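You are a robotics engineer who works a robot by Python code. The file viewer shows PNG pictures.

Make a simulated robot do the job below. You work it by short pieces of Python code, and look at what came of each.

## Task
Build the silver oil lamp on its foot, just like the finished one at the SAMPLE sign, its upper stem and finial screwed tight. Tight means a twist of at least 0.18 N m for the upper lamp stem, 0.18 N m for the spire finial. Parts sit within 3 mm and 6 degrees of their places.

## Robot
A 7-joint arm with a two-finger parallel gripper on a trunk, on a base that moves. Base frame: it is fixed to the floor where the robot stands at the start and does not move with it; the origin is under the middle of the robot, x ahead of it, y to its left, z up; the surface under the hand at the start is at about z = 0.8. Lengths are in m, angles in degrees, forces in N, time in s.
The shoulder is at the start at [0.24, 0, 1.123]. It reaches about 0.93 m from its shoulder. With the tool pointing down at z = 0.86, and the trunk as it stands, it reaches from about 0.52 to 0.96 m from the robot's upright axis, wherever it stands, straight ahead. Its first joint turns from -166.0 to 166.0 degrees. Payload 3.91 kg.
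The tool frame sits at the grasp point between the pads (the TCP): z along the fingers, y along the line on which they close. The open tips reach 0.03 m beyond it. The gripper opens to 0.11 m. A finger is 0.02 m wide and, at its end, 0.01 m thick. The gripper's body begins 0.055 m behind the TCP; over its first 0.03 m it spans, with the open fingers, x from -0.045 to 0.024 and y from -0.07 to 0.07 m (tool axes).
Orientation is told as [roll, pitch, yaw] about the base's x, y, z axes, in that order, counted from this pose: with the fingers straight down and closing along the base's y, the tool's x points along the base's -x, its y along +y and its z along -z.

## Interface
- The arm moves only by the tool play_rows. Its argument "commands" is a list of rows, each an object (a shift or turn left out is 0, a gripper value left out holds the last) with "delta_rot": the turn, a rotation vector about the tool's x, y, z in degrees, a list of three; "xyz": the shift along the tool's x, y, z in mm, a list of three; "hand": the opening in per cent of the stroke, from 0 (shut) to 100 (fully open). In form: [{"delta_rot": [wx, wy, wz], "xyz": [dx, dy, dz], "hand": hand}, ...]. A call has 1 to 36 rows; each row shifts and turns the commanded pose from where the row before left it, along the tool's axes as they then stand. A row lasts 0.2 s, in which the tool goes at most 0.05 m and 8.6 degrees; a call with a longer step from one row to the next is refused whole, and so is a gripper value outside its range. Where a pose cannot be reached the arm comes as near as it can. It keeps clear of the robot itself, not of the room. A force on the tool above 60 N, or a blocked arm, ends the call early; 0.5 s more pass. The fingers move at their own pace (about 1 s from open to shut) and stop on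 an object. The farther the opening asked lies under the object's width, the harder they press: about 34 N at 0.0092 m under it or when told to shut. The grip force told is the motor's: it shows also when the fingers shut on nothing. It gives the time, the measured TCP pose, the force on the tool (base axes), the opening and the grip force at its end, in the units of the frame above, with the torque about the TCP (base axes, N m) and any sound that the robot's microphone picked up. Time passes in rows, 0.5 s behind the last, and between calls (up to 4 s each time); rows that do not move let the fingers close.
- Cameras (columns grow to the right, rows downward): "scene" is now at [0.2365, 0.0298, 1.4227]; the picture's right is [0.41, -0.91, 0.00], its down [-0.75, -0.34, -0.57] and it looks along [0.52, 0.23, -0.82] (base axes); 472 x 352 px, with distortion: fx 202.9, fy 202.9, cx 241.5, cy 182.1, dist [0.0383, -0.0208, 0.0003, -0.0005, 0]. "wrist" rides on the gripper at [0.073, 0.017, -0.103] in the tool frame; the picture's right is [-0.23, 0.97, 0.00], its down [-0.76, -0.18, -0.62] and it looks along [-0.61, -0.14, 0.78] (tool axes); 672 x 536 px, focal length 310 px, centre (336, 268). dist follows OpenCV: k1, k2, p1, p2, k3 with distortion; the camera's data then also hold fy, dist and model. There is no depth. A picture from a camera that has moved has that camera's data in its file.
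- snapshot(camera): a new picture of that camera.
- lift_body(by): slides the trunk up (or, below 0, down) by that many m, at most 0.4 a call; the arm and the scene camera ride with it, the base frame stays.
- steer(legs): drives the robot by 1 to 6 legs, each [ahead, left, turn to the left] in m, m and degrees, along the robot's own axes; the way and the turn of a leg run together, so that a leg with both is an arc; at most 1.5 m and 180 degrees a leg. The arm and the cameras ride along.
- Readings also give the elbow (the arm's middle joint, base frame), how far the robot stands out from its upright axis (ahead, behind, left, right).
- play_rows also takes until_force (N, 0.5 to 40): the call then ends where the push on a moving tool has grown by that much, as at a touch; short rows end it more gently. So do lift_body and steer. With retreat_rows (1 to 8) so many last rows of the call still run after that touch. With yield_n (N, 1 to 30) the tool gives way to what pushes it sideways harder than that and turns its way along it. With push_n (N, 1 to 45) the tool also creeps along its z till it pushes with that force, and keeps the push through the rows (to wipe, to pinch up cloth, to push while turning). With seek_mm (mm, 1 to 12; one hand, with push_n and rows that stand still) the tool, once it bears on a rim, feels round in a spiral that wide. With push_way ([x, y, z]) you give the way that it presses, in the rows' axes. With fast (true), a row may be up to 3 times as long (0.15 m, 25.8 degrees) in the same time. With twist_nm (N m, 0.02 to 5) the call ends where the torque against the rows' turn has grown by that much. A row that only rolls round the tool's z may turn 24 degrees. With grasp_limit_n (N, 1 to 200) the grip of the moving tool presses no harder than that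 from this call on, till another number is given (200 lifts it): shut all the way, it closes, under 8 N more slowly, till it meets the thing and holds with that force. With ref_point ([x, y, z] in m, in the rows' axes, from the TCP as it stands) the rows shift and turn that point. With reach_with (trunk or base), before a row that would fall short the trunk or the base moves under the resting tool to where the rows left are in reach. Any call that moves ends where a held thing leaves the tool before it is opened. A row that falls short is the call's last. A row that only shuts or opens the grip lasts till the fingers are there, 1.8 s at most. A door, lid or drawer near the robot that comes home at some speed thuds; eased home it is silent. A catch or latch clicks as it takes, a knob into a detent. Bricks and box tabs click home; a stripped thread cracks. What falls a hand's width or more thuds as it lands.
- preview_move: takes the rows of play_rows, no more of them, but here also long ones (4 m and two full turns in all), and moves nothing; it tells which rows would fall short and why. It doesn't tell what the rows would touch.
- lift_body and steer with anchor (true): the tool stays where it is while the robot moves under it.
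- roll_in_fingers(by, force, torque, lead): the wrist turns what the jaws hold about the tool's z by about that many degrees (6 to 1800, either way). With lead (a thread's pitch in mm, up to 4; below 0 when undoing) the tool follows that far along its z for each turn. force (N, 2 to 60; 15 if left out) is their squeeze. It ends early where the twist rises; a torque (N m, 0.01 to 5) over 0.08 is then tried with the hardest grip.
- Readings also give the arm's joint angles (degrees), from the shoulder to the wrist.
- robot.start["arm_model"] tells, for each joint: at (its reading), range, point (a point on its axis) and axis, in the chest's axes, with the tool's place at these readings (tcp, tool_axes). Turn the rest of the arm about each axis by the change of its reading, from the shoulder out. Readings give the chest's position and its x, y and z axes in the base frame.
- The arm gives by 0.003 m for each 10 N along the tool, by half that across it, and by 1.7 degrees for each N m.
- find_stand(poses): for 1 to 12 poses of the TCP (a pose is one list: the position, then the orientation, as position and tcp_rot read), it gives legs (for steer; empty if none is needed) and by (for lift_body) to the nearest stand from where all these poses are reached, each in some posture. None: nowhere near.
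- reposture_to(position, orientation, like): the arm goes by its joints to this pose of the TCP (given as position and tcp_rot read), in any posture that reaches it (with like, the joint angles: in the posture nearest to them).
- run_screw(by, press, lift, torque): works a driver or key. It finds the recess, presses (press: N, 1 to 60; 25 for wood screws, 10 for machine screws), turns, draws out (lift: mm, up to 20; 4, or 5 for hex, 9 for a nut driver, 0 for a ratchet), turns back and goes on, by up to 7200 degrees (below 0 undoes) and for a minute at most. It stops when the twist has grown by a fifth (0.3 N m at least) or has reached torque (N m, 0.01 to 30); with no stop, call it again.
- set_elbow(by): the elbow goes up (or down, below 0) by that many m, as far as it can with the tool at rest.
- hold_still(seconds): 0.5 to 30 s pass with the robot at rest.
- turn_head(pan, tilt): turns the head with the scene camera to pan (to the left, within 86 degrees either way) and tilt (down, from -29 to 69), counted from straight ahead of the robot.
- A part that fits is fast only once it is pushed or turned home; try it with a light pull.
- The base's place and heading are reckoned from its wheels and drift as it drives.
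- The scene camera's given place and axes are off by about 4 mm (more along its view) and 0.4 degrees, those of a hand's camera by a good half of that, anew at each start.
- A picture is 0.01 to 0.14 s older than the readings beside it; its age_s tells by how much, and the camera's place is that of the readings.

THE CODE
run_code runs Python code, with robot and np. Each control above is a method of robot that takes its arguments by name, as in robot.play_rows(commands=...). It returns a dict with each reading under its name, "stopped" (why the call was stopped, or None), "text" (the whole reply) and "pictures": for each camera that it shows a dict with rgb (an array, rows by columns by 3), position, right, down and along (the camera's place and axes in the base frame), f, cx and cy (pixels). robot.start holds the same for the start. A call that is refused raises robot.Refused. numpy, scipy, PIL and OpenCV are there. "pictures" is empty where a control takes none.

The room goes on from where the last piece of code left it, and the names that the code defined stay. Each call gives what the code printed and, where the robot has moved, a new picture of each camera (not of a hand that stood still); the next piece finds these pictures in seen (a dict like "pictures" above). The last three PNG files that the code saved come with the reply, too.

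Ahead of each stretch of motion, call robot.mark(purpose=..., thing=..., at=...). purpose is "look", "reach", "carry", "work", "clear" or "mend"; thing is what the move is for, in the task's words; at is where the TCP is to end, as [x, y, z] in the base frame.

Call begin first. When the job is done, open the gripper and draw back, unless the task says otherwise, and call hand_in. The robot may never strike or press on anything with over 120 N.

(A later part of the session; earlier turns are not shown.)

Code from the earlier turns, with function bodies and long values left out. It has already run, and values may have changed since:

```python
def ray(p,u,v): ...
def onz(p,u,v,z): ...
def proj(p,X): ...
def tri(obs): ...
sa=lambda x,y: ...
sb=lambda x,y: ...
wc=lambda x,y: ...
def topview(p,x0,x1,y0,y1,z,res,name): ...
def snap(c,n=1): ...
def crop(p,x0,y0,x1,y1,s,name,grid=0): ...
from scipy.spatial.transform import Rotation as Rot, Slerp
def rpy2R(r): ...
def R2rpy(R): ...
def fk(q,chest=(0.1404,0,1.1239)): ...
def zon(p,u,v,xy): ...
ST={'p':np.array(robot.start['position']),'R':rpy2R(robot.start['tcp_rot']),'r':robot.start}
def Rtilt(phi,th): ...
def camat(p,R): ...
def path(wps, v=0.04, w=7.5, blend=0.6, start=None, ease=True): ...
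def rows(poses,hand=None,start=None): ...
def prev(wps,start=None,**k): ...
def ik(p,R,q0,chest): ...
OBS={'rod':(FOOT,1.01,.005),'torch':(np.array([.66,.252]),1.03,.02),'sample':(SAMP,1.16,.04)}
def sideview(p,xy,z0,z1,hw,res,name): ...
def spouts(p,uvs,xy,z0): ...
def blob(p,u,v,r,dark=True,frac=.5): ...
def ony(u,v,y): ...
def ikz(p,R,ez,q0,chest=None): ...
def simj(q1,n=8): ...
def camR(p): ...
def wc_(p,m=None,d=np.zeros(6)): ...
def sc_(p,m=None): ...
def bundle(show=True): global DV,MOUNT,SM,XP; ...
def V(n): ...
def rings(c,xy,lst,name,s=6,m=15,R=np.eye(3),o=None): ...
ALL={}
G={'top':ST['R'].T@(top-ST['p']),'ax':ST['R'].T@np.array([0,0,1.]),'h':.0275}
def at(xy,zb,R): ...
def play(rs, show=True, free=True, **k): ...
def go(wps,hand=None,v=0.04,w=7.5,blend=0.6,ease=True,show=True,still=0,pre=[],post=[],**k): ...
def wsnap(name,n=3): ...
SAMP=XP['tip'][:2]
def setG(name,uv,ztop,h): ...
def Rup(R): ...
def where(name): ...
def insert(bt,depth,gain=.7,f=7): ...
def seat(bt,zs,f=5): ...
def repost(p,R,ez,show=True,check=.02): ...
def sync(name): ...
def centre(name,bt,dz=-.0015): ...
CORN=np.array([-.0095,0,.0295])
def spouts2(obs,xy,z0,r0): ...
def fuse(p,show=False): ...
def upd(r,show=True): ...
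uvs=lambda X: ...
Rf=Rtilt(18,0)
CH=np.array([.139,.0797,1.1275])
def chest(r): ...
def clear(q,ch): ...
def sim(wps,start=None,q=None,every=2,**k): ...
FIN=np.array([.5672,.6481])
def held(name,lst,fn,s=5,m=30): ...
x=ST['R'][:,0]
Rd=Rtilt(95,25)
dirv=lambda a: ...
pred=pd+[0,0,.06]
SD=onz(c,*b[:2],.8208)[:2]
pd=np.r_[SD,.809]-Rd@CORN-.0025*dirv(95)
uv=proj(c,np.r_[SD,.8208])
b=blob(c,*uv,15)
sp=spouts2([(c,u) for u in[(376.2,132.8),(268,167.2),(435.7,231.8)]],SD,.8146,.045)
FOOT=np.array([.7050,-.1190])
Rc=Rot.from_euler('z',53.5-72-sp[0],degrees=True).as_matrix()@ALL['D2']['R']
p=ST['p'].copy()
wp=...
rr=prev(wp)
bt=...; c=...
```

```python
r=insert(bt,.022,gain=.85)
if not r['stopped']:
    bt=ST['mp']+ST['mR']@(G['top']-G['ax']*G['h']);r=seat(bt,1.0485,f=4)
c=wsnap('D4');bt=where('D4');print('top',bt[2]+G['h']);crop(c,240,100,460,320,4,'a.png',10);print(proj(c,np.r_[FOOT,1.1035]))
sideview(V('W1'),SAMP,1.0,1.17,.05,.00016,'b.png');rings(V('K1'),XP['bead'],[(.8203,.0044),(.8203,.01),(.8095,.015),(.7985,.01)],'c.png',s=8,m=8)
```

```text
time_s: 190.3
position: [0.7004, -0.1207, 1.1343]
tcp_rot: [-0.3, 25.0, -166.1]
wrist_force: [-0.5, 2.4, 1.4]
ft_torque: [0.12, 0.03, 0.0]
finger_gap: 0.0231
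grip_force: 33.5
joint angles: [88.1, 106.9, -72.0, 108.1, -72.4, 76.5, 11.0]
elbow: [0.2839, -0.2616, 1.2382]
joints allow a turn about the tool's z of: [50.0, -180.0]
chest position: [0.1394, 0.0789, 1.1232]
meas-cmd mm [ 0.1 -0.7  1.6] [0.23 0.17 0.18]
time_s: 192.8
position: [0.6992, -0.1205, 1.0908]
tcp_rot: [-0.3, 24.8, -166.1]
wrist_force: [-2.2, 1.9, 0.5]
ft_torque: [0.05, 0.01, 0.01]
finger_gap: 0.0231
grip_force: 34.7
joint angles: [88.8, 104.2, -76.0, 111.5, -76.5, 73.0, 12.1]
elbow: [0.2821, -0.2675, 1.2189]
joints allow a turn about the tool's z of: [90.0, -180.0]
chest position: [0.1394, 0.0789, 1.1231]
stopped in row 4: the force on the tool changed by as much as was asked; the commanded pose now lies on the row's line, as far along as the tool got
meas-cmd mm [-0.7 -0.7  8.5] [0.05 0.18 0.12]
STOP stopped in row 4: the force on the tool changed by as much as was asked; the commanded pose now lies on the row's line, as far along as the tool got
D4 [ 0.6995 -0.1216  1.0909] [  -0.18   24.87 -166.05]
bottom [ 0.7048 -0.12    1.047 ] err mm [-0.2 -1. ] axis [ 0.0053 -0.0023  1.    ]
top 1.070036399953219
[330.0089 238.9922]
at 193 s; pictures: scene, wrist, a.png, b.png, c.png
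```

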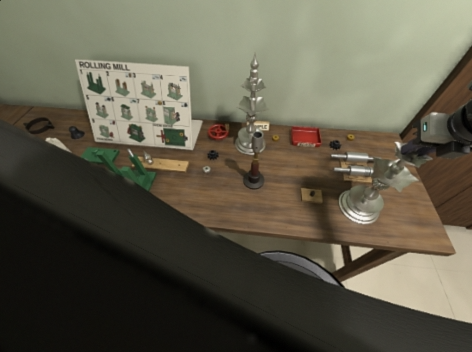

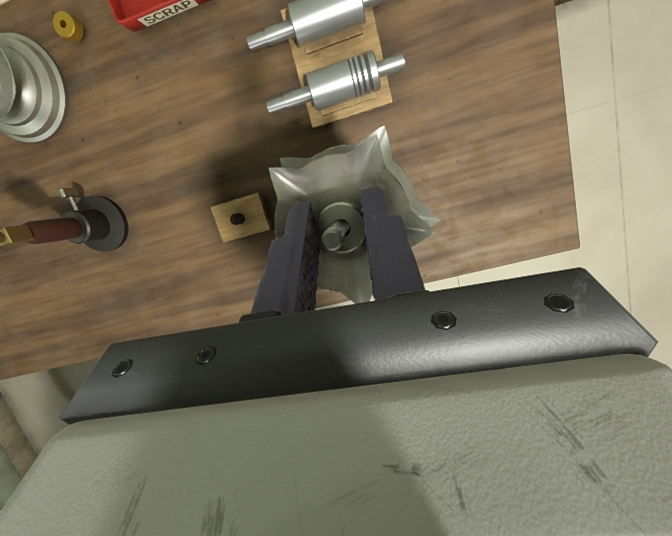

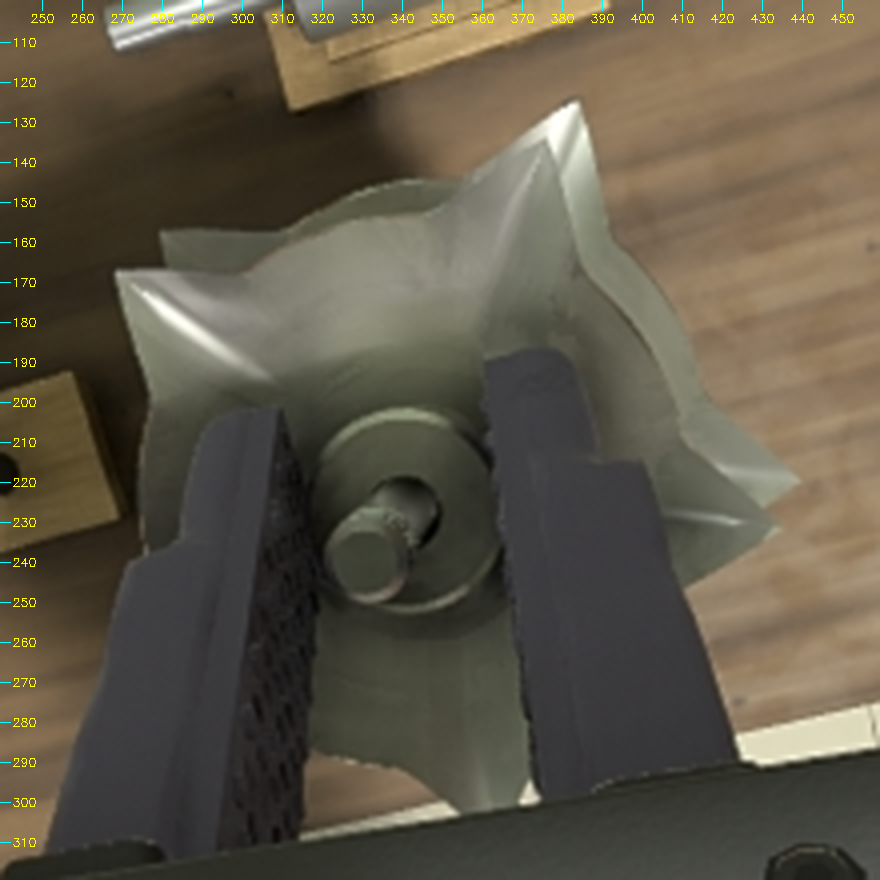

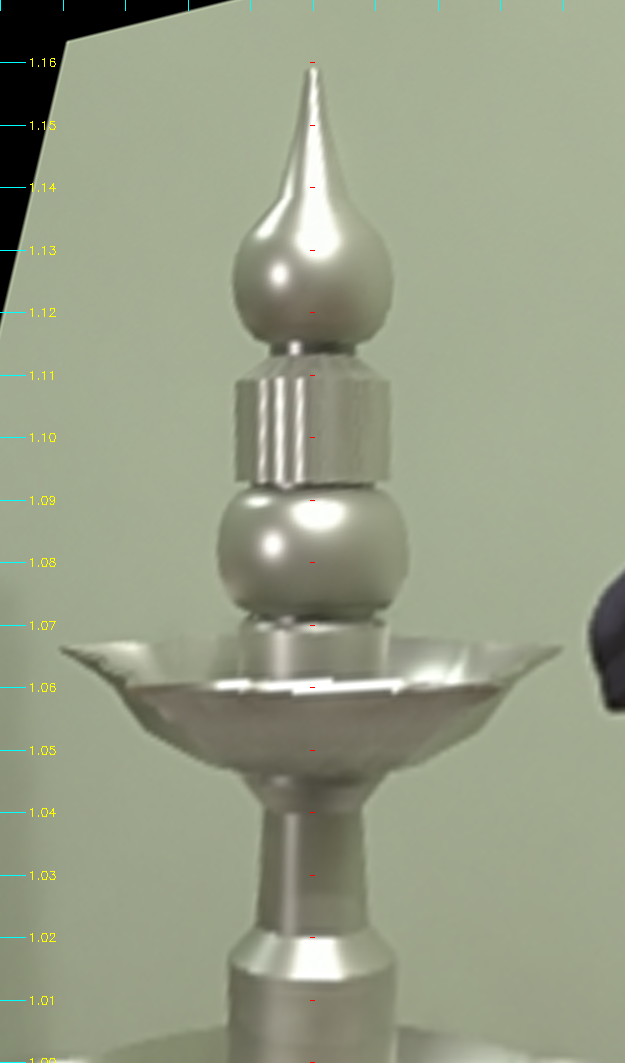

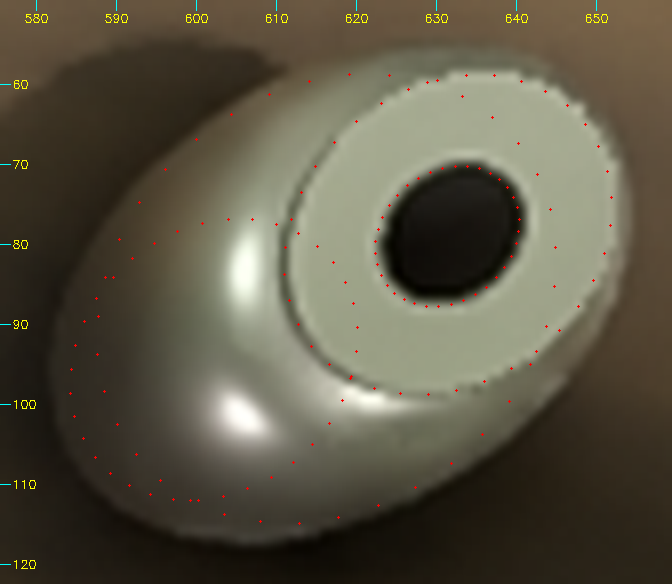

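```python
BD=XP['bead'][:2]+[-.0007,0];Re=Rtilt(35,25);pe=np.r_[BD,.8098]-Re@np.array([-.002,0,.0235]);pree=pe+[0,0,.06]
OBS['stem']=(FOOT,1.067,.045)
p=ST['p'].copy()
wp=[(p+[-.003,0,.035],None),(p+[-.012,.0,.07],None),(np.array([.65,.10,1.14]),Rtilt(24,25)),(np.array([.615,.33,1.11]),Rtilt(32,25)),(pree+[0,-.008,.09],Re),(pree,Re)]
sim(wp+[(pe,Re)]);prev(wp+[(pe,Re)]);
for ez in(1.05,1.1,1.15):
    q,e,el=ikz(pe,Re,ez,np.array([0,98,-110,120,-124,62,90.]));print(ez,el.round(2),clear(q,CH))
```

```text
0 [ 0.698 -0.121  1.106] [ 89. 105. -74. 111. -75.  74.  12.] e0.0 elb [ 0.28 -0.27  1.23] {'rod': -0.012, 'torch': 0.32, 'sample': 0.39, 'post': 0.707, 'dish': 0.083, 'stem': 0.008}
2 [ 0.685 -0.102  1.156] [ 89. 109. -69. 110. -70.  78.  13.] e0.0 elb [ 0.28 -0.26  1.25] {'rod': 0.023, 'torch': 0.313, 'sample': 0.383, 'post': 0.705, 'dish': 0.134, 'stem': 0.059}
4 [ 0.672 -0.029  1.152] [ 86. 111. -67. 118. -69.  76.  20.] e0.0 elb [ 0.29 -0.25  1.26] {'rod': 0.059, 'torch': 0.243, 'sample': 0.321, 'post': 0.636, 'dish': 0.13, 'stem': 0.059}
6 [0.659 0.048 1.145] [ 81. 114. -66. 124. -69.  73.  29.] e0.0 elb [ 0.32 -0.23  1.28] {'rod': 0.132, 'torch': 0.173, 'sample': 0.262, 'post': 0.564, 'dish': 0.146, 'stem': 0.106}
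8 [0.646 0.124 1.137] [ 73. 118. -67. 127. -69.  69.  38.] e0.0 elb [ 0.36 -0.21  1.3 ] {'rod': 0.188, 'torch': 0.11, 'sample': 0.213, 'post': 0.488, 'dish': 0.194, 'stem': 0.175}
10 [0.635 0.201 1.127] [ 62. 123. -70. 128. -70.  66.  47.] e0.0 elb [ 0.41 -0.17  1.33] {'rod': 0.251, 'torch': 0.072, 'sample': 0.176, 'post': 0.413, 'dish': 0.255, 'stem': 0.23}
12 [0.623 0.277 1.117] [ 48. 124. -74. 126. -74.  67.  56.] e0.0 elb [ 0.46 -0.12  1.33] {'rod': 0.263, 'torch': 0.06, 'sample': 0.147, 'post': 0.339, 'dish': 0.312, 'stem': 0.264}
14 [0.616 0.343 1.089] [ 34. 124. -81. 123. -79.  65.  63.] e0.0 elb [ 0.5  -0.06  1.33] {'rod': 0.245, 'torch': 0.059, 'sample': 0.133, 'post': 0.269, 'dish': 0.307, 'stem': 0.25}
16 [0.618 0.388 1.026] [ 23. 121. -92. 122. -89.  62.  70.] e0.0 elb [ 0.54 -0.01  1.3 ] {'rod': 0.219, 'torch': 0.068, 'sample': 0.128, 'post': 0.212, 'dish': 0.281, 'stem': 0.223}
18 [0.619 0.42  0.958] [  14.  115. -102.  119.  -99.   60.   76.] e0.0 elb [0.57 0.03 1.27] {'rod': 0.197, 'torch': 0.064, 'sample': 0.138, 'post': 0.162, 'dish': 0.249, 'stem': 0.195}
20 [0.62  0.426 0.881] [  10.  107. -110.  118. -111.   57.   81.] e0.0 elb [0.59 0.05 1.22] {'rod': 0.173, 'torch': 0.063, 'sample': 0.14, 'post': 0.143, 'dish': 0.209, 'stem': 0.162}
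22 [0.62  0.426 0.832] [   8.  102. -115.  116. -118.   56.   84.] e0.0 elb [0.59 0.06 1.19] {'rod': 0.161, 'torch': 0.033, 'sample': 0.141, 'post': 0.143, 'dish': 0.184, 'stem': 0.144}
23 every row is in reach
1.05 [0.59 0.02 1.05] {'rod': 0.117, 'torch': 0.022, 'sample': 0.141, 'post': 0.142, 'dish': 0.074, 'stem': 0.076}
1.1 [0.6  0.03 1.1 ] {'rod': 0.119, 'torch': 0.022, 'sample': 0.141, 'post': 0.142, 'dish': 0.105, 'stem': 0.083}
1.15 [0.6  0.04 1.15] {'rod': 0.138, 'torch': 0.028, 'sample': 0.141, 'post': 0.142, 'dish': 0.15, 'stem': 0.114}
at 193 s; pictures: scene, wrist
```

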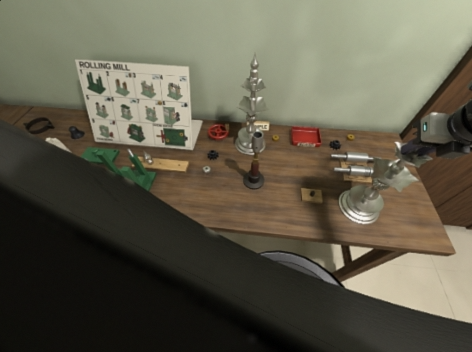

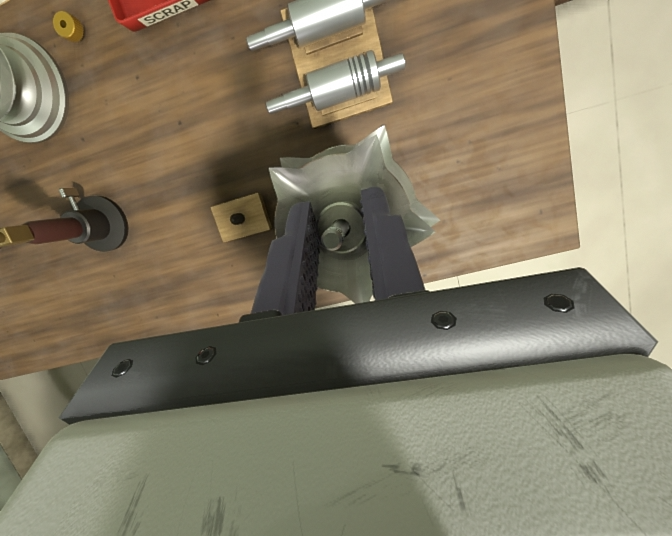

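```python
for ph,th in[(35,25),(10,30),(-10,30),(-30,28),(-60,25),(10,36),(0,0)]:
    R_=Rtilt(ph,th);p_=np.r_[BD,.8098]-R_@np.array([-.002,0,.0235]);o=[]
    for ez in(1.08,1.13,1.18):
        q,e,el=ikz(p_,R_,ez,np.array([0,98,-110,120,-124,62,90.]));o.append(clear(q,CH)['torch'])
    print(ph,th,o,q.round(0),round(e,2))
```

```text
35 25 [0.021, 0.025, 0.035] [   9.  101. -114.  116. -118.   57.   84.] 0.0
10 30 [0.03, 0.039, 0.053] [   1.  102. -116.  115. -121.   71.  114.] 0.0
-10 30 [0.025, 0.039, 0.061] [  -5.  102. -117.  109. -113.   79.  129.] 0.0
-30 28 [0.017, 0.037, 0.066] [  -9.  102. -117.  101. -102.   83.  141.] 0.0
-60 25 [0.011, 0.035, 0.069] [ -13.  102. -119.   89.  -86.   85.  159.] 0.0
10 36 [0.037, 0.043, 0.06] [  -1.  102. -118.  117. -128.   74.  120.] 0.0
0 0 [-0.013, 0.006, 0.028] [   2.  101. -113.   97.  -81.   66.   90.] 0.0
at 193 s; pictures: none, as the robot has not moved
```

```python
Re=Rtilt(5,34);pe=np.r_[BD,.8105]-Re@np.array([-.003,0,.0235]);pree=pe+[0,0,.06]
robot.mark(purpose='clear',thing='small oil dish',at=(p+[-.012,0,.07]).tolist())
r=play([{'hand':28}],show=False)
wp=[(p+[-.001,0,.035],None),(p+[-.012,.0,.07],None),(np.array([.655,.10,1.14]),Rtilt(15,28)),(np.array([.62,.33,1.11]),Rtilt(12,32)),(pree+[0,-.008,.09],Re),(pree,Re)]
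rr=prev(wp+[(pe,Re)]);sim(wp,every=3)
robot.mark(purpose='reach',thing='bead',at=pe.tolist())
r=go(wp,hand=lambda i,n:None if i<3 else 42,still=1)
c=wsnap('E1');uv=proj(c,XP['bead']);b=blob(c,*uv,11);print(uv,b,onz(c,*b[:2],.8203));print(clear(np.array(r['joint angles']),CH))
rings(c,onz(c,*b[:2],.8203),[(.8203,.0044),(.8203,.01),(.8095,.0155)],'a.png',s=8,m=8)
sim([(pe,Re)]);
```

```text
23 every row is in reach
0 [ 0.698 -0.121  1.106] [ 89. 105. -74. 111. -75.  74.  12.] e0.0 elb [ 0.28 -0.26  1.23] {'rod': -0.012, 'torch': 0.32, 'sample': 0.39, 'post': 0.707, 'dish': 0.084, 'stem': 0.009}
3 [ 0.679 -0.063  1.155] [ 88. 110. -68. 115. -70.  76.  20.] e0.0 elb [ 0.28 -0.25  1.26] {'rod': 0.032, 'torch': 0.276, 'sample': 0.348, 'post': 0.667, 'dish': 0.133, 'stem': 0.058}
6 [0.662 0.055 1.144] [ 81. 116. -67. 126. -72.  70.  39.] e0.0 elb [ 0.32 -0.23  1.29] {'rod': 0.137, 'torch': 0.166, 'sample': 0.252, 'post': 0.553, 'dish': 0.149, 'stem': 0.11}
9 [0.644 0.172 1.131] [ 67. 124. -69. 130. -77.  66.  61.] e0.0 elb [ 0.39 -0.17  1.34] {'rod': 0.233, 'torch': 0.08, 'sample': 0.179, 'post': 0.441, 'dish': 0.228, 'stem': 0.214}
12 [0.626 0.289 1.115] [ 42. 124. -75. 128. -86.  74.  83.] e0.0 elb [ 0.48 -0.09  1.33] {'rod': 0.258, 'torch': 0.059, 'sample': 0.151, 'post': 0.332, 'dish': 0.315, 'stem': 0.26}
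15 [0.618 0.376 1.047] [ 19. 122. -91. 124. -97.  76. 101.] e0.0 elb [0.54 0.01 1.31] {'rod': 0.235, 'torch': 0.07, 'sample': 0.144, 'post': 0.218, 'dish': 0.295, 'stem': 0.238}
18 [0.616 0.426 0.943] [   4.  113. -106.  119. -110.   77.  115.] e0.0 elb [0.58 0.09 1.25] {'rod': 0.225, 'torch': 0.104, 'sample': 0.16, 'post': 0.123, 'dish': 0.26, 'stem': 0.215}
20 [0.616 0.43  0.892] [   1.  108. -112.  117. -116.   76.  118.] e0.0 elb [0.59 0.11 1.22] {'rod': 0.217, 'torch': 0.091, 'sample': 0.162, 'post': 0.112, 'dish': 0.24, 'stem': 0.202}
time_s: 198.2
position: [0.6182, 0.4319, 0.8907]
tcp_rot: [0.0, 34.2, -175.0]
wrist_force: [-0.1, -0.6, -0.4]
ft_torque: [0.0, 0.02, -0.02]
finger_gap: 0.0458
grip_force: 0.0
joint angles: [4.1, 97.5, -104.5, 117.0, -122.5, 85.7, 113.0]
elbow: [0.5984, 0.0866, 1.1613]
joints allow a turn about the tool's z of: [90.0, -290.0]
chest position: [0.1396, 0.0787, 1.123]
meas-cmd mm [ 2.4  1.5 -0.8] [ 0.05 -0.25 -0.02]
E1 [0.6183 0.4315 0.8907] [  -0.     34.27 -175.  ]
[351.8132 231.4572] (352.5240697860718, 231.6913356781006, 13.401728630065918, 13.486164093017578) [0.6267 0.4307 0.8203]
{'rod': 0.177, 'torch': 0.069, 'sample': 0.161, 'post': 0.111, 'dish': 0.183, 'stem': 0.152}
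0 [0.616 0.431 0.877] [   4.   96. -106.  117. -124.   85.  114.] e0.0 elb [0.6  0.09 1.15] {'rod': 0.174, 'torch': 0.058, 'sample': 0.162, 'post': 0.111, 'dish': 0.175, 'stem': 0.147}
2 [0.616 0.43  0.832] [   3.   93. -111.  115. -129.   83.  116.] e0.0 elb [0.6  0.1  1.13] {'rod': 0.176, 'torch': 0.038, 'sample': 0.162, 'post': 0.112, 'dish': 0.162, 'stem': 0.143}
at 198 s; pictures: scene, wrist, a.png
```

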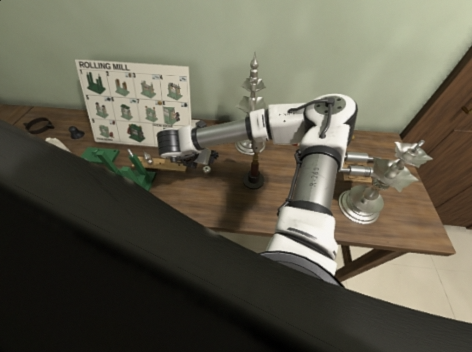

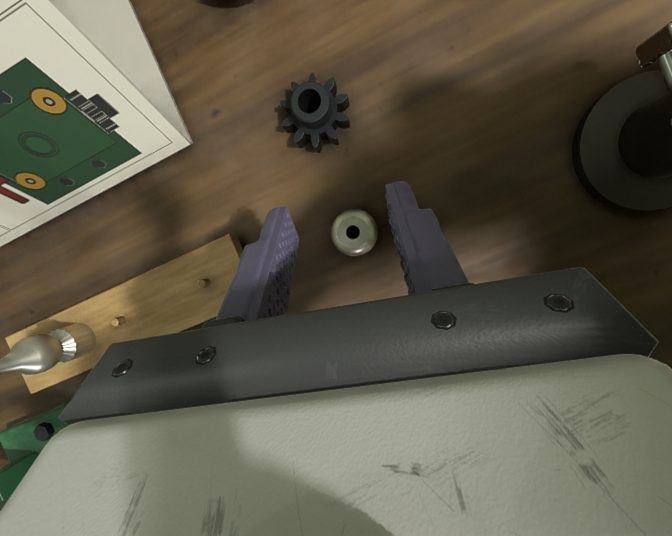

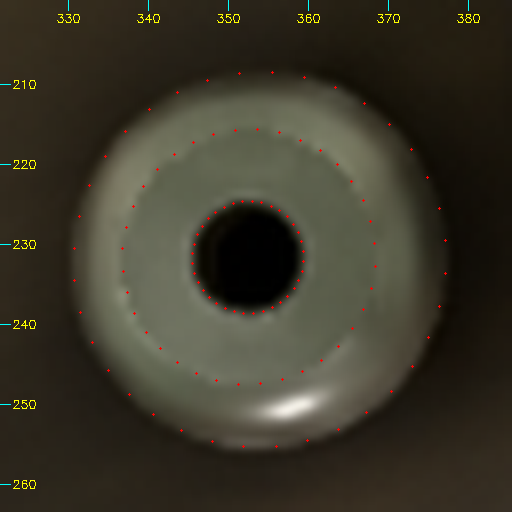

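```python
BD=onz(c,*b[:2],.8203)[:2];sync('E1');pe=np.r_[BD,.8098]-Re@np.array([-.003,0,.0235])
r=go([(pe+[0,0,.022],Re),(pe,Re)],v=.018,post=[{'hand':0}])
c=wsnap('E2');uv=proj(c,np.r_[BD,.8203]);b=blob(c,*uv,15);print(pe,uv,b)
rings(c,BD,[(.8203,.0044),(.8203,.01),(.8095,.0155)],'a.png',s=7,m=25)
```

```text
time_s: 200.5
position: [0.6158, 0.4281, 0.8306]
tcp_rot: [0.0, 34.2, -175.0]
wrist_force: [0.1, -0.2, 0.4]
ft_torque: [0.01, -0.02, 0.02]
finger_gap: 0.0291
grip_force: 34.2
joint angles: [2.9, 92.5, -110.6, 115.2, -129.3, 83.4, 115.6]
elbow: [0.6028, 0.0951, 1.1276]
joints allow a turn about the tool's z of: [90.0, -310.0]
chest position: [0.1396, 0.0787, 1.123]
meas-cmd mm [-0.2 -1.5  0.3] [ 0.01 -0.22  0.03]
E2 [0.616  0.4283 0.8315] [   0.02   34.22 -174.93]
[0.6161 0.4298 0.831 ] [334.7139 223.541 ] (338.0317573547363, 224.97231101989746, 19.866138458251953, 20.19367027282715)
at 201 s; pictures: scene, wrist, a.png
```

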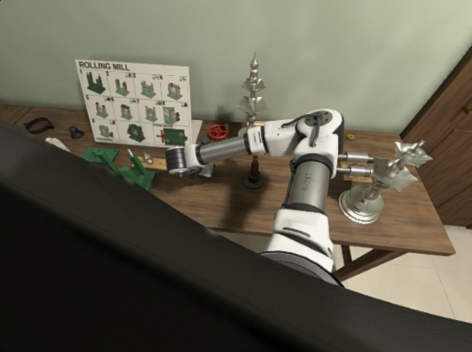

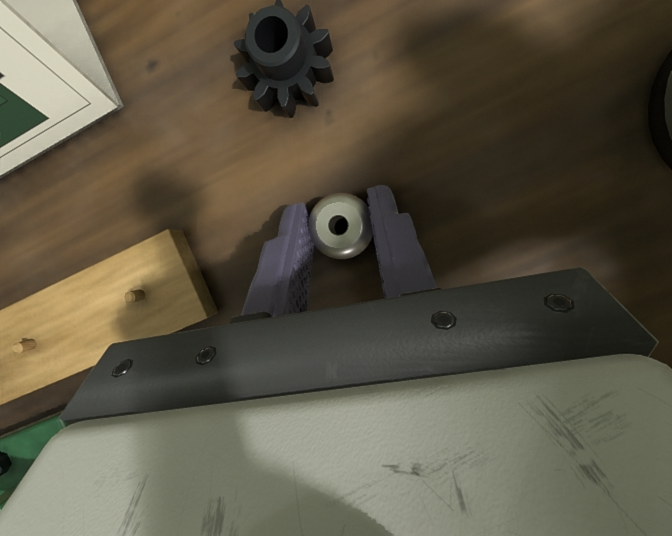

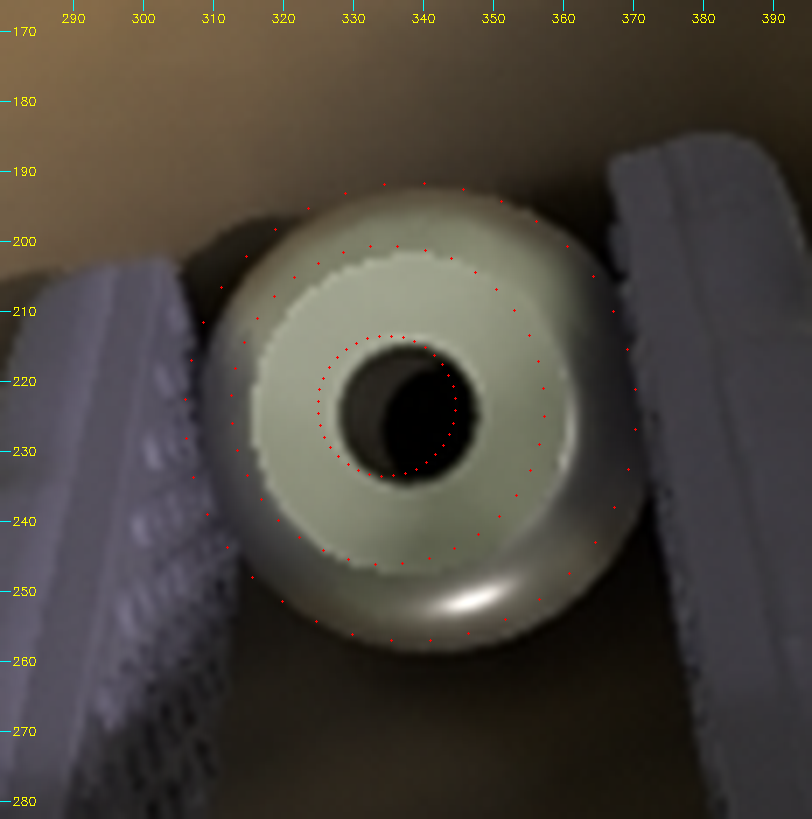

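```python
setG('E2',b,.8203,.022);Rc=Rup(Rtilt(0,34))
robot.mark(purpose='carry',thing='bead',at=at(FOOT,1.070,Rc).tolist())
p=ST['p'].copy()
wp=[(p+[0,-.003,.16],None),(np.array([.62,.33,1.115]),Rtilt(5,34)),(np.array([.66,.09,1.15]),Rtilt(3,34)),(at(FOOT+[-.002,.008],1.133,Rc),Rc),(at(FOOT,1.111,Rc),Rc)]
sim(wp,every=3);rr=prev(wp)
if 'every row is in reach' in rr['text']:
    r=go(wp,still=2)
    c=wsnap('E3');bt=where('E3');crop(c,300,185,380,265,10,'a.png',10);print(proj(c,np.r_[FOOT,1.1035]),proj(c,bt))
```

```text
{'top': array([ 0.002 , -0.0001,  0.0148]), 'ax': array([ 0.5623,  0.0003, -0.8269]), 'h': 0.022, 'uv': (338.0317573547363, 224.97231101989746)}
0 [0.616 0.429 0.845] [   3.   94. -109.  116. -128.   84.  115.] e0.0 elb [0.6  0.09 1.13] {'rod': 0.173, 'torch': 0.043, 'sample': 0.161, 'post': 0.113, 'dish': 0.163, 'stem': 0.142}
3 [0.616 0.427 0.957] [   7.  102.  -97.  119. -115.   89.  109.] e0.0 elb [0.59 0.07 1.19] {'rod': 0.176, 'torch': 0.104, 'sample': 0.16, 'post': 0.127, 'dish': 0.197, 'stem': 0.158}
6 [0.618 0.377 1.055] [  17.  108.  -83.  123. -104.   93.  102.] e0.0 elb [0.57 0.01 1.24] {'rod': 0.167, 'torch': 0.071, 'sample': 0.148, 'post': 0.219, 'dish': 0.217, 'stem': 0.163}
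9 [0.626 0.291 1.121] [ 33. 109. -69. 128. -96.  95.  92.] e0.0 elb [ 0.54 -0.08  1.25] {'rod': 0.163, 'torch': 0.065, 'sample': 0.148, 'post': 0.327, 'dish': 0.222, 'stem': 0.164}
12 [0.645 0.178 1.137] [ 52. 103. -61. 132. -95.  95.  77.] e0.0 elb [ 0.48 -0.18  1.22] {'rod': 0.191, 'torch': 0.085, 'sample': 0.169, 'post': 0.429, 'dish': 0.226, 'stem': 0.181}
15 [0.664 0.065 1.152] [ 67.  96. -57. 130. -94.  95.  60.] e0.0 elb [ 0.4  -0.24  1.18] {'rod': 0.146, 'torch': 0.164, 'sample': 0.238, 'post': 0.536, 'dish': 0.161, 'stem': 0.121}
18 [ 0.683 -0.049  1.161] [ 78.  91. -55. 122. -94.  94.  42.] e0.0 elb [ 0.34 -0.27  1.15] {'rod': 0.044, 'torch': 0.268, 'sample': 0.33, 'post': 0.643, 'dish': 0.141, 'stem': 0.066}
21 [ 0.695 -0.119  1.144] [ 82.  87. -57. 117. -97.  92.  31.] e0.0 elb [ 0.32 -0.27  1.12] {'rod': 0.012, 'torch': 0.322, 'sample': 0.381, 'post': 0.702, 'dish': 0.124, 'stem': 0.049}
22 every row is in reach
time_s: 205.6
position: [0.6935, -0.1169, 1.1456]
tcp_rot: [0.1, 34.6, -179.9]
wrist_force: [0.0, 0.8, 0.3]
mean force: [-0.1, -0.44, -0.54]
ft_torque: [0.0, -0.01, -0.02]
finger_gap: 0.0286
grip_force: 34.4
joint angles: [83.7, 88.2, -57.7, 117.1, -95.5, 90.4, 31.2]
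elbow: [0.3072, -0.2773, 1.1307]
joints allow a turn about the tool's z of: [140.0, -200.0]
chest position: [0.1397, 0.0787, 1.1232]
meas-cmd mm [-1.5  1.1  1.5] [-0.09 -0.35  0.08]
E3 [ 0.6939 -0.1183  1.1459] [   0.15   34.58 -179.83]
bottom [ 0.7041 -0.1182  1.1128] err mm [-0.9  0.8] axis [-0.0063  0.0018  1.    ]
[346.0873 225.892 ] [343.2392 226.9899]
at 206 s; pictures: scene, wrist, a.png
```

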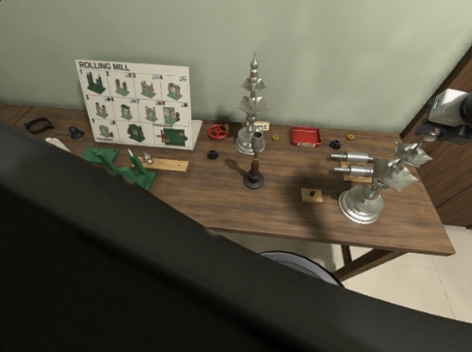

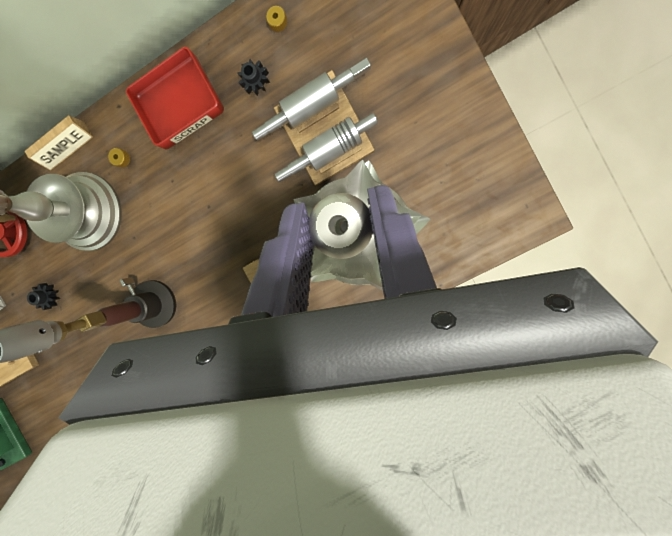

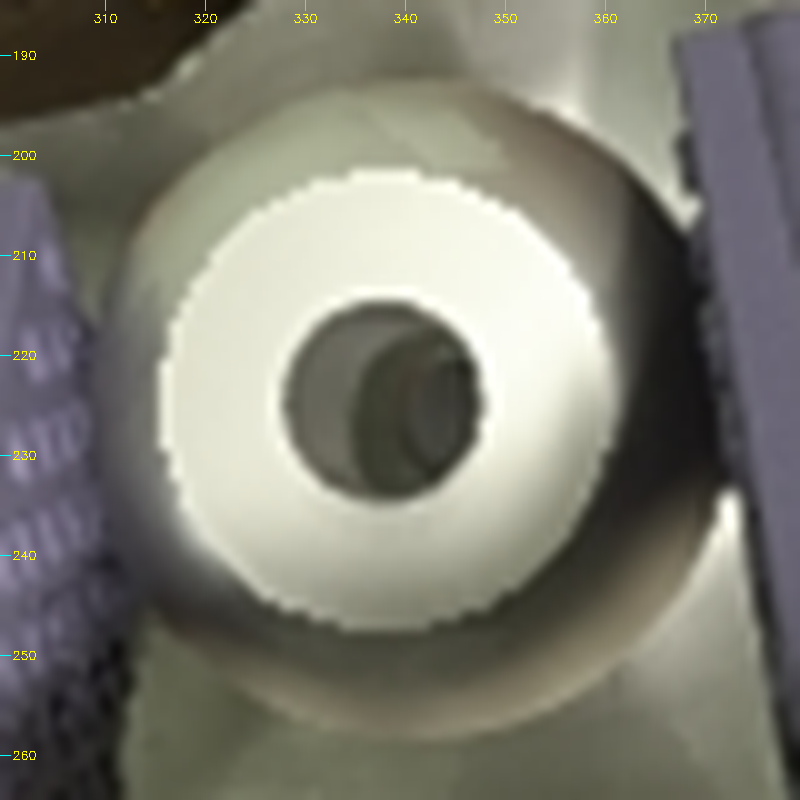

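```python
FOOT=np.array([.7048,-.1191])
r=insert(bt,.024,gain=.9)
if not r['stopped']:
    bt=ST['mp']+ST['mR']@(G['top']-G['ax']*G['h']);p=ST['p'].copy()
    r=go([(p+[0,0,1.070-bt[2]-.006],None)],v=.004,ease=False,until_force=4)
c=wsnap('E4');bt=where('E4');print('top',bt[2]+G['h']);crop(c,240,100,460,320,4,'a.png',10);print(proj(c,np.r_[FOOT,1.1035]))
```

```text
time_s: 207.1
position: [0.6944, -0.1211, 1.1207]
tcp_rot: [0.0, 34.6, -179.9]
wrist_force: [2.0, 1.2, -0.5]
ft_torque: [0.04, -0.01, 0.03]
finger_gap: 0.0286
grip_force: 33.6
joint angles: [84.8, 85.8, -60.2, 118.9, -97.9, 88.8, 31.1]
elbow: [0.3035, -0.2775, 1.1137]
joints allow a turn about the tool's z of: [140.0, -200.0]
chest position: [0.1398, 0.0788, 1.1232]
meas-cmd mm [-0.9 -1.2 -0. ] [ 0.07 -0.26  0.06]
time_s: 209.0
position: [0.6941, -0.1197, 1.1036]
tcp_rot: [0.1, 34.6, -179.9]
wrist_force: [-0.1, 0.0, 0.1]
ft_torque: [0.02, -0.02, -0.01]
finger_gap: 0.0286
grip_force: 33.8
joint angles: [85.4, 84.3, -62.1, 120.2, -99.7, 87.8, 31.2]
elbow: [0.2965, -0.276, 1.1049]
joints allow a turn about the tool's z of: [150.0, -200.0]
chest position: [0.1395, 0.0787, 1.1231]
stopped in row 6: the force on the tool changed by as much as was asked; the commanded pose now lies on the row's line, as far along as the tool got
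meas-cmd mm [-0.6  0.3  6.1] [-0.05 -0.13  0.06]
STOP stopped in row 6: the force on the tool changed by as much as was asked; the commanded pose now lies on the row's line, as far along as the tool got
E4 [ 0.6944 -0.1197  1.1031] [   0.11   34.54 -179.81]
bottom [ 0.7046 -0.1196  1.07  ] err mm [-0.2 -0.5] axis [-0.0057  0.0012  1.    ]
top 1.0920008457923667
[333.2475 222.887 ]
at 209 s; pictures: scene, wrist, a.png
```

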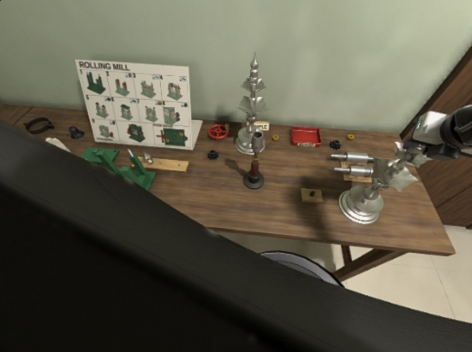

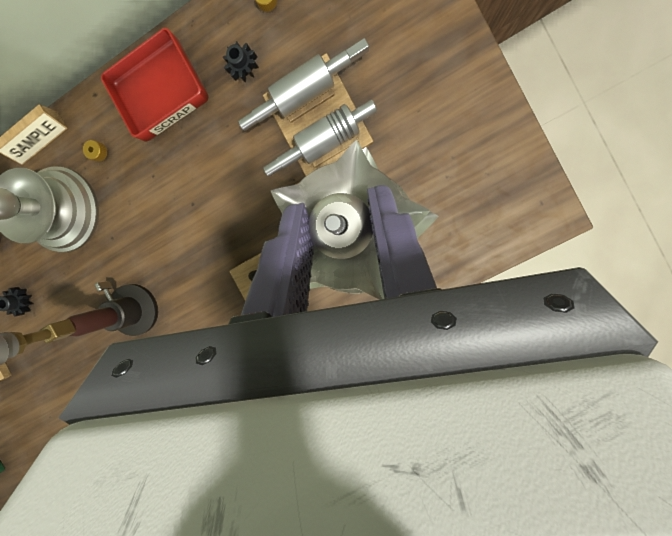

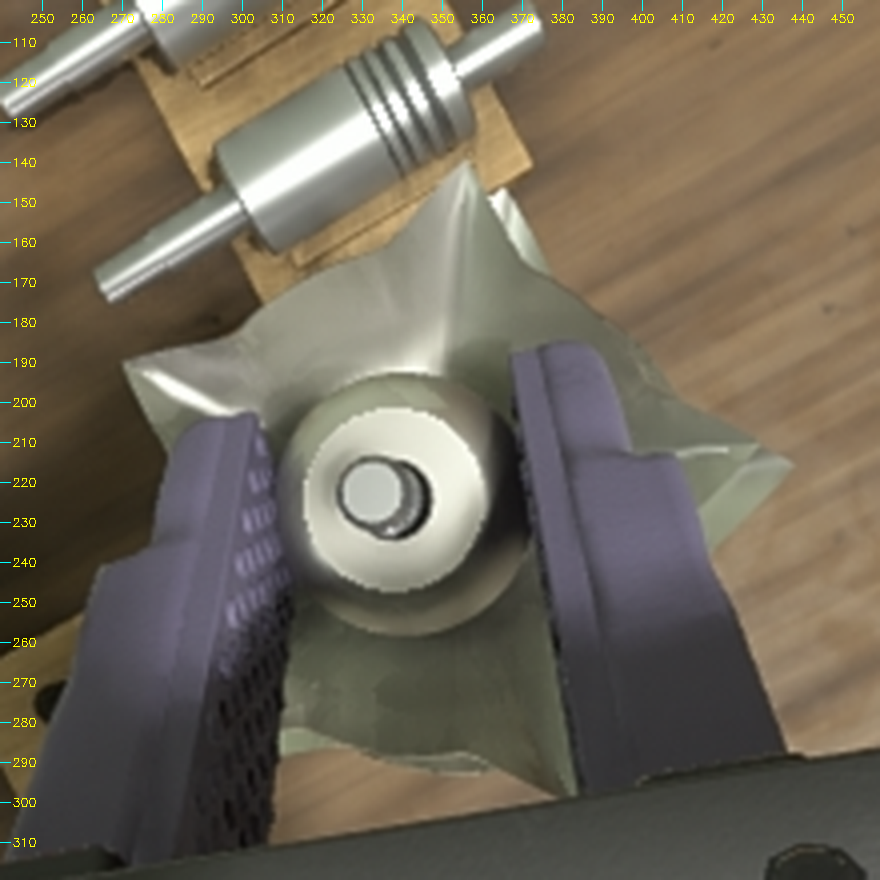

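```python
pf=np.r_[FIN,.846];p=ST['p'].copy();up=p+[-.008,.005,.07]
robot.mark(purpose='clear',thing='bead',at=up.tolist())
r=play([{'hand':36}],show=False)
r=go([(p+[0,0,.035],None),(up,None)],v=.035,show=False)
cE=wsnap('E5')
robot.mark(purpose='reach',thing='spire finial',at=pf.tolist())
r=repost([.65,.22,1.13],Rtilt(10,16),1.29,show=False)
wp=[(np.array([.615,.44,1.095]),Rtilt(15,6)),(np.r_[FIN+[.005,-.015],1.02],Rf),(np.r_[FIN,.945],Rf)]
sim(wp+[(pf,Rf)]);rr=prev(wp+[(pf,Rf)])
if 'every row is in reach' in rr['text']:
    r=go(wp,hand=34,still=1)
    c=wsnap('F1');rings(c,FIN,[(.879,.001),(.845,.0129),(.8285,.0125),(.812,.0125)],'a.png',s=8,m=20)
```

```text
E5 [ 0.6874 -0.1153  1.1722] [   0.08   34.52 -179.88]
to [ 47. 116. -71. 118. -73.  87.  67.] [ 0.48 -0.13  1.29] {'rod': 0.047, 'torch': 0.076, 'sample': 0.147, 'post': 0.404, 'dish': 0.146, 'stem': 0.075}
0 [0.647 0.235 1.128] [ 41. 108. -68. 118. -78.  95.  70.] e0.0 elb [ 0.51 -0.12  1.25] {'rod': 0.174, 'torch': 0.069, 'sample': 0.137, 'post': 0.389, 'dish': 0.226, 'stem': 0.171}
2 [0.636 0.308 1.116] [ 29. 110. -73. 112. -77.  95.  75.] e0.0 elb [ 0.55 -0.05  1.25] {'rod': 0.163, 'torch': 0.059, 'sample': 0.105, 'post': 0.319, 'dish': 0.223, 'stem': 0.164}
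4 [0.624 0.384 1.104] [ 16. 110. -78. 104. -76.  95.  77.] e0.0 elb [0.57 0.02 1.25] {'rod': 0.179, 'torch': 0.094, 'sample': 0.105, 'post': 0.247, 'dish': 0.231, 'stem': 0.177}
6 [0.61  0.46  1.087] [  3. 108. -82.  94. -76.  95.  78.] e0.0 elb [0.58 0.1  1.24] {'rod': 0.221, 'torch': 0.159, 'sample': 0.139, 'post': 0.178, 'dish': 0.251, 'stem': 0.209}
8 [0.595 0.532 1.059] [ -9. 106. -87.  84. -78.  94.  77.] e0.0 elb [0.58 0.17 1.22] {'rod': 0.274, 'torch': 0.155, 'sample': 0.171, 'post': 0.112, 'dish': 0.283, 'stem': 0.253}
10 [0.579 0.604 1.031] [-22. 103. -90.  69. -79.  94.  74.] e0.0 elb [0.55 0.24 1.2 ] {'rod': 0.341, 'torch': 0.137, 'sample': 0.182, 'post': 0.069, 'dish': 0.331, 'stem': 0.313}
12 [0.569 0.642 0.975] [-29.  98. -93.  62. -82.  91.  72.] e0.0 elb [0.54 0.28 1.17] {'rod': 0.376, 'torch': 0.12, 'sample': 0.193, 'post': 0.053, 'dish': 0.353, 'stem': 0.344}
14 [0.567 0.648 0.896] [-30.  92. -97.  61. -85.  85.  72.] e0.0 elb [0.53 0.29 1.13] {'rod': 0.379, 'torch': 0.094, 'sample': 0.195, 'post': 0.024, 'dish': 0.344, 'stem': 0.342}
16 [0.567 0.648 0.846] [-31.  88. -99.  59. -87.  81.  72.] e0.0 elb [0.53 0.29 1.1 ] {'rod': 0.382, 'torch': 0.081, 'sample': 0.198, 'post': 0.016, 'dish': 0.339, 'stem': 0.343}
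17 every row is in reach
time_s: 216.4
position: [0.5663, 0.6466, 0.9467]
tcp_rot: [0.2, 0.0, -161.9]
wrist_force: [-0.1, 0.8, -0.1]
ft_torque: [0.01, -0.02, -0.01]
finger_gap: 0.0368
grip_force: 0.0
joint angles: [-29.9, 96.8, -96.9, 61.0, -80.8, 87.5, 72.1]
elbow: [0.5324, 0.2878, 1.1591]
joints allow a turn about the tool's z of: [100.0, -240.0]
chest position: [0.1396, 0.0788, 1.1232]
meas-cmd mm [-1.2 -1.1  0.9] [-0.19 -0.09  0.15]
F1 [0.5663 0.6471 0.9458] [   0.18    0.05 -161.82]
at 216 s; pictures: scene, wrist, a.png
```

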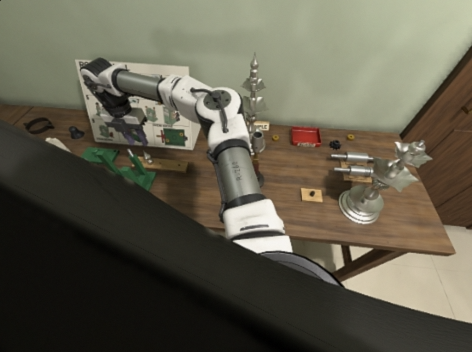

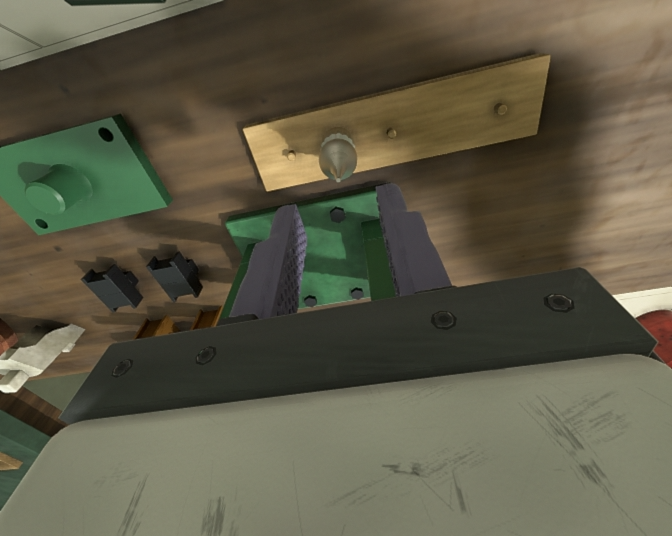

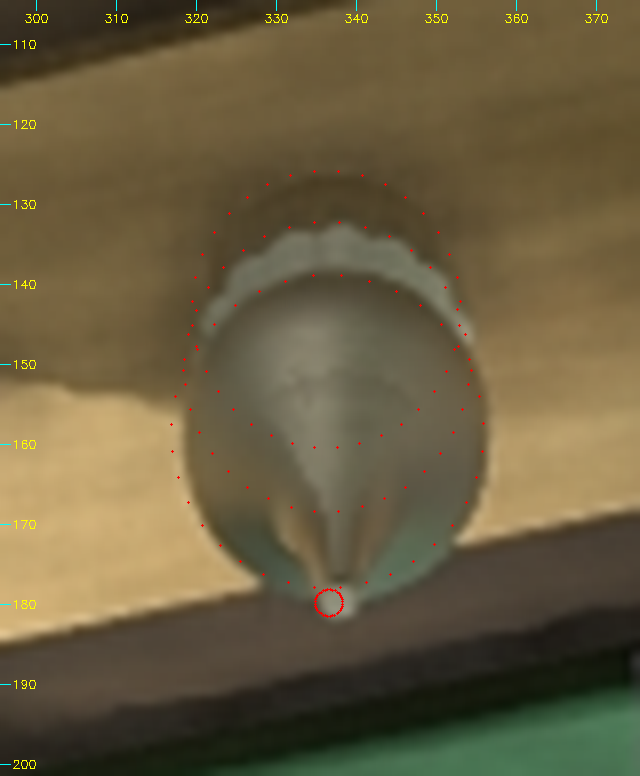

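```python
FIN=onz(c,337.6,180,.879)[:2];print(FIN);sync('F1');pf=np.r_[FIN,.846]
r=go([(pf+[0,0,.06],Rf),(pf+[0,0,.03],Rf)],v=.022,show=False)
r=go([(pf,Rf)],v=.005,ease=False,until_force=4)
c=wsnap('F2');rings(c,FIN,[(.879,.001),(.845,.0129),(.8285,.0125),(.812,.0125)],'a.png',s=6,m=25)
print(ALL['F2']['R'].T@(np.r_[FIN,.83]-ALL['F2']['p']))
```

```text
[0.5672 0.6475]
time_s: 219.4
position: [0.5662, 0.6488, 0.8456]
tcp_rot: [0.1, -0.1, -161.8]
wrist_force: [0.1, -0.6, 0.1]
ft_torque: [0.02, -0.01, -0.07]
finger_gap: 0.0368
grip_force: 0.1
joint angles: [-31.0, 89.2, -101.2, 59.3, -85.0, 80.0, 71.8]
elbow: [0.5311, 0.2958, 1.1117]
joints allow a turn about the tool's z of: [100.0, -240.0]
chest position: [0.1397, 0.0788, 1.1232]
meas-cmd mm [-1.1  1.4  0.3] [-0.07 -0.02  0.17]
F2 [0.5664 0.6487 0.8459] [   0.1     0.06 -161.8 ]
[0.0004 0.0013 0.0159]
at 219 s; pictures: scene, wrist, a.png
```

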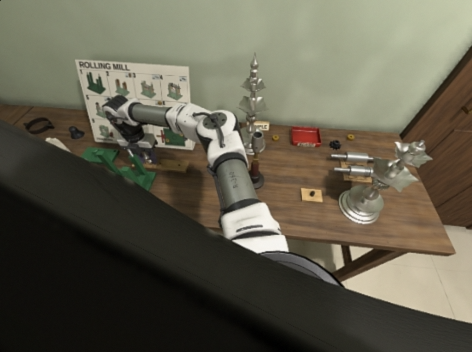

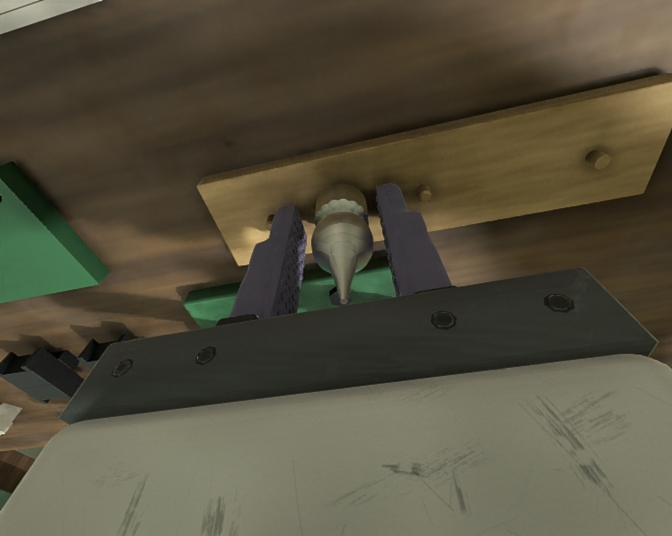

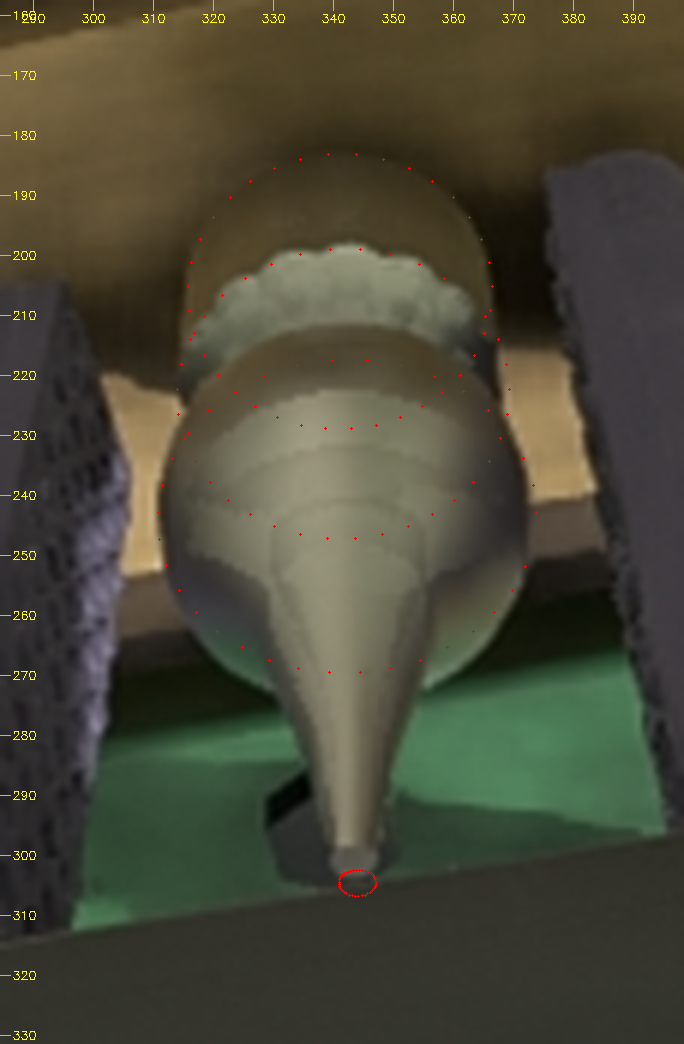

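```python
r=play([{'xyz':[.3,1.0,0]},{'hand':0}])
c=wsnap('F3');rings(c,FIN,[(.8776,.001),(.845,.0129),(.8285,.0125),(.812,.0125)],'a.png',s=6,m=25)
print(ALL['F3']['R'].T@(np.r_[FIN,.83]-ALL['F3']['p']))
rings(cE,FOOT,[(1.1035,.003),(1.092,.01),(1.065,.045)],'b.png',s=6,m=10)
```

```text
time_s: 220.3
position: [0.5688, 0.6476, 0.8459]
tcp_rot: [-0.4, 0.1, -161.9]
wrist_force: [0.1, -0.1, 0.8]
ft_torque: [-0.02, -0.03, 0.02]
finger_gap: 0.0244
grip_force: 34.0
joint angles: [-30.5, 89.1, -101.1, 59.7, -85.0, 79.6, 71.7]
elbow: [0.5315, 0.292, 1.1094]
joints allow a turn about the tool's z of: [100.0, -240.0]
chest position: [0.1397, 0.0787, 1.1232]
meas-cmd mm [ 0.6  0.6 -0.1] [0.41 0.09 0.06]
F3 [0.5682 0.6479 0.8461] [  -0.4     0.05 -161.84]
[-0.0011  0.0001  0.0161]
at 220 s; pictures: scene, wrist, a.png, b.png
```

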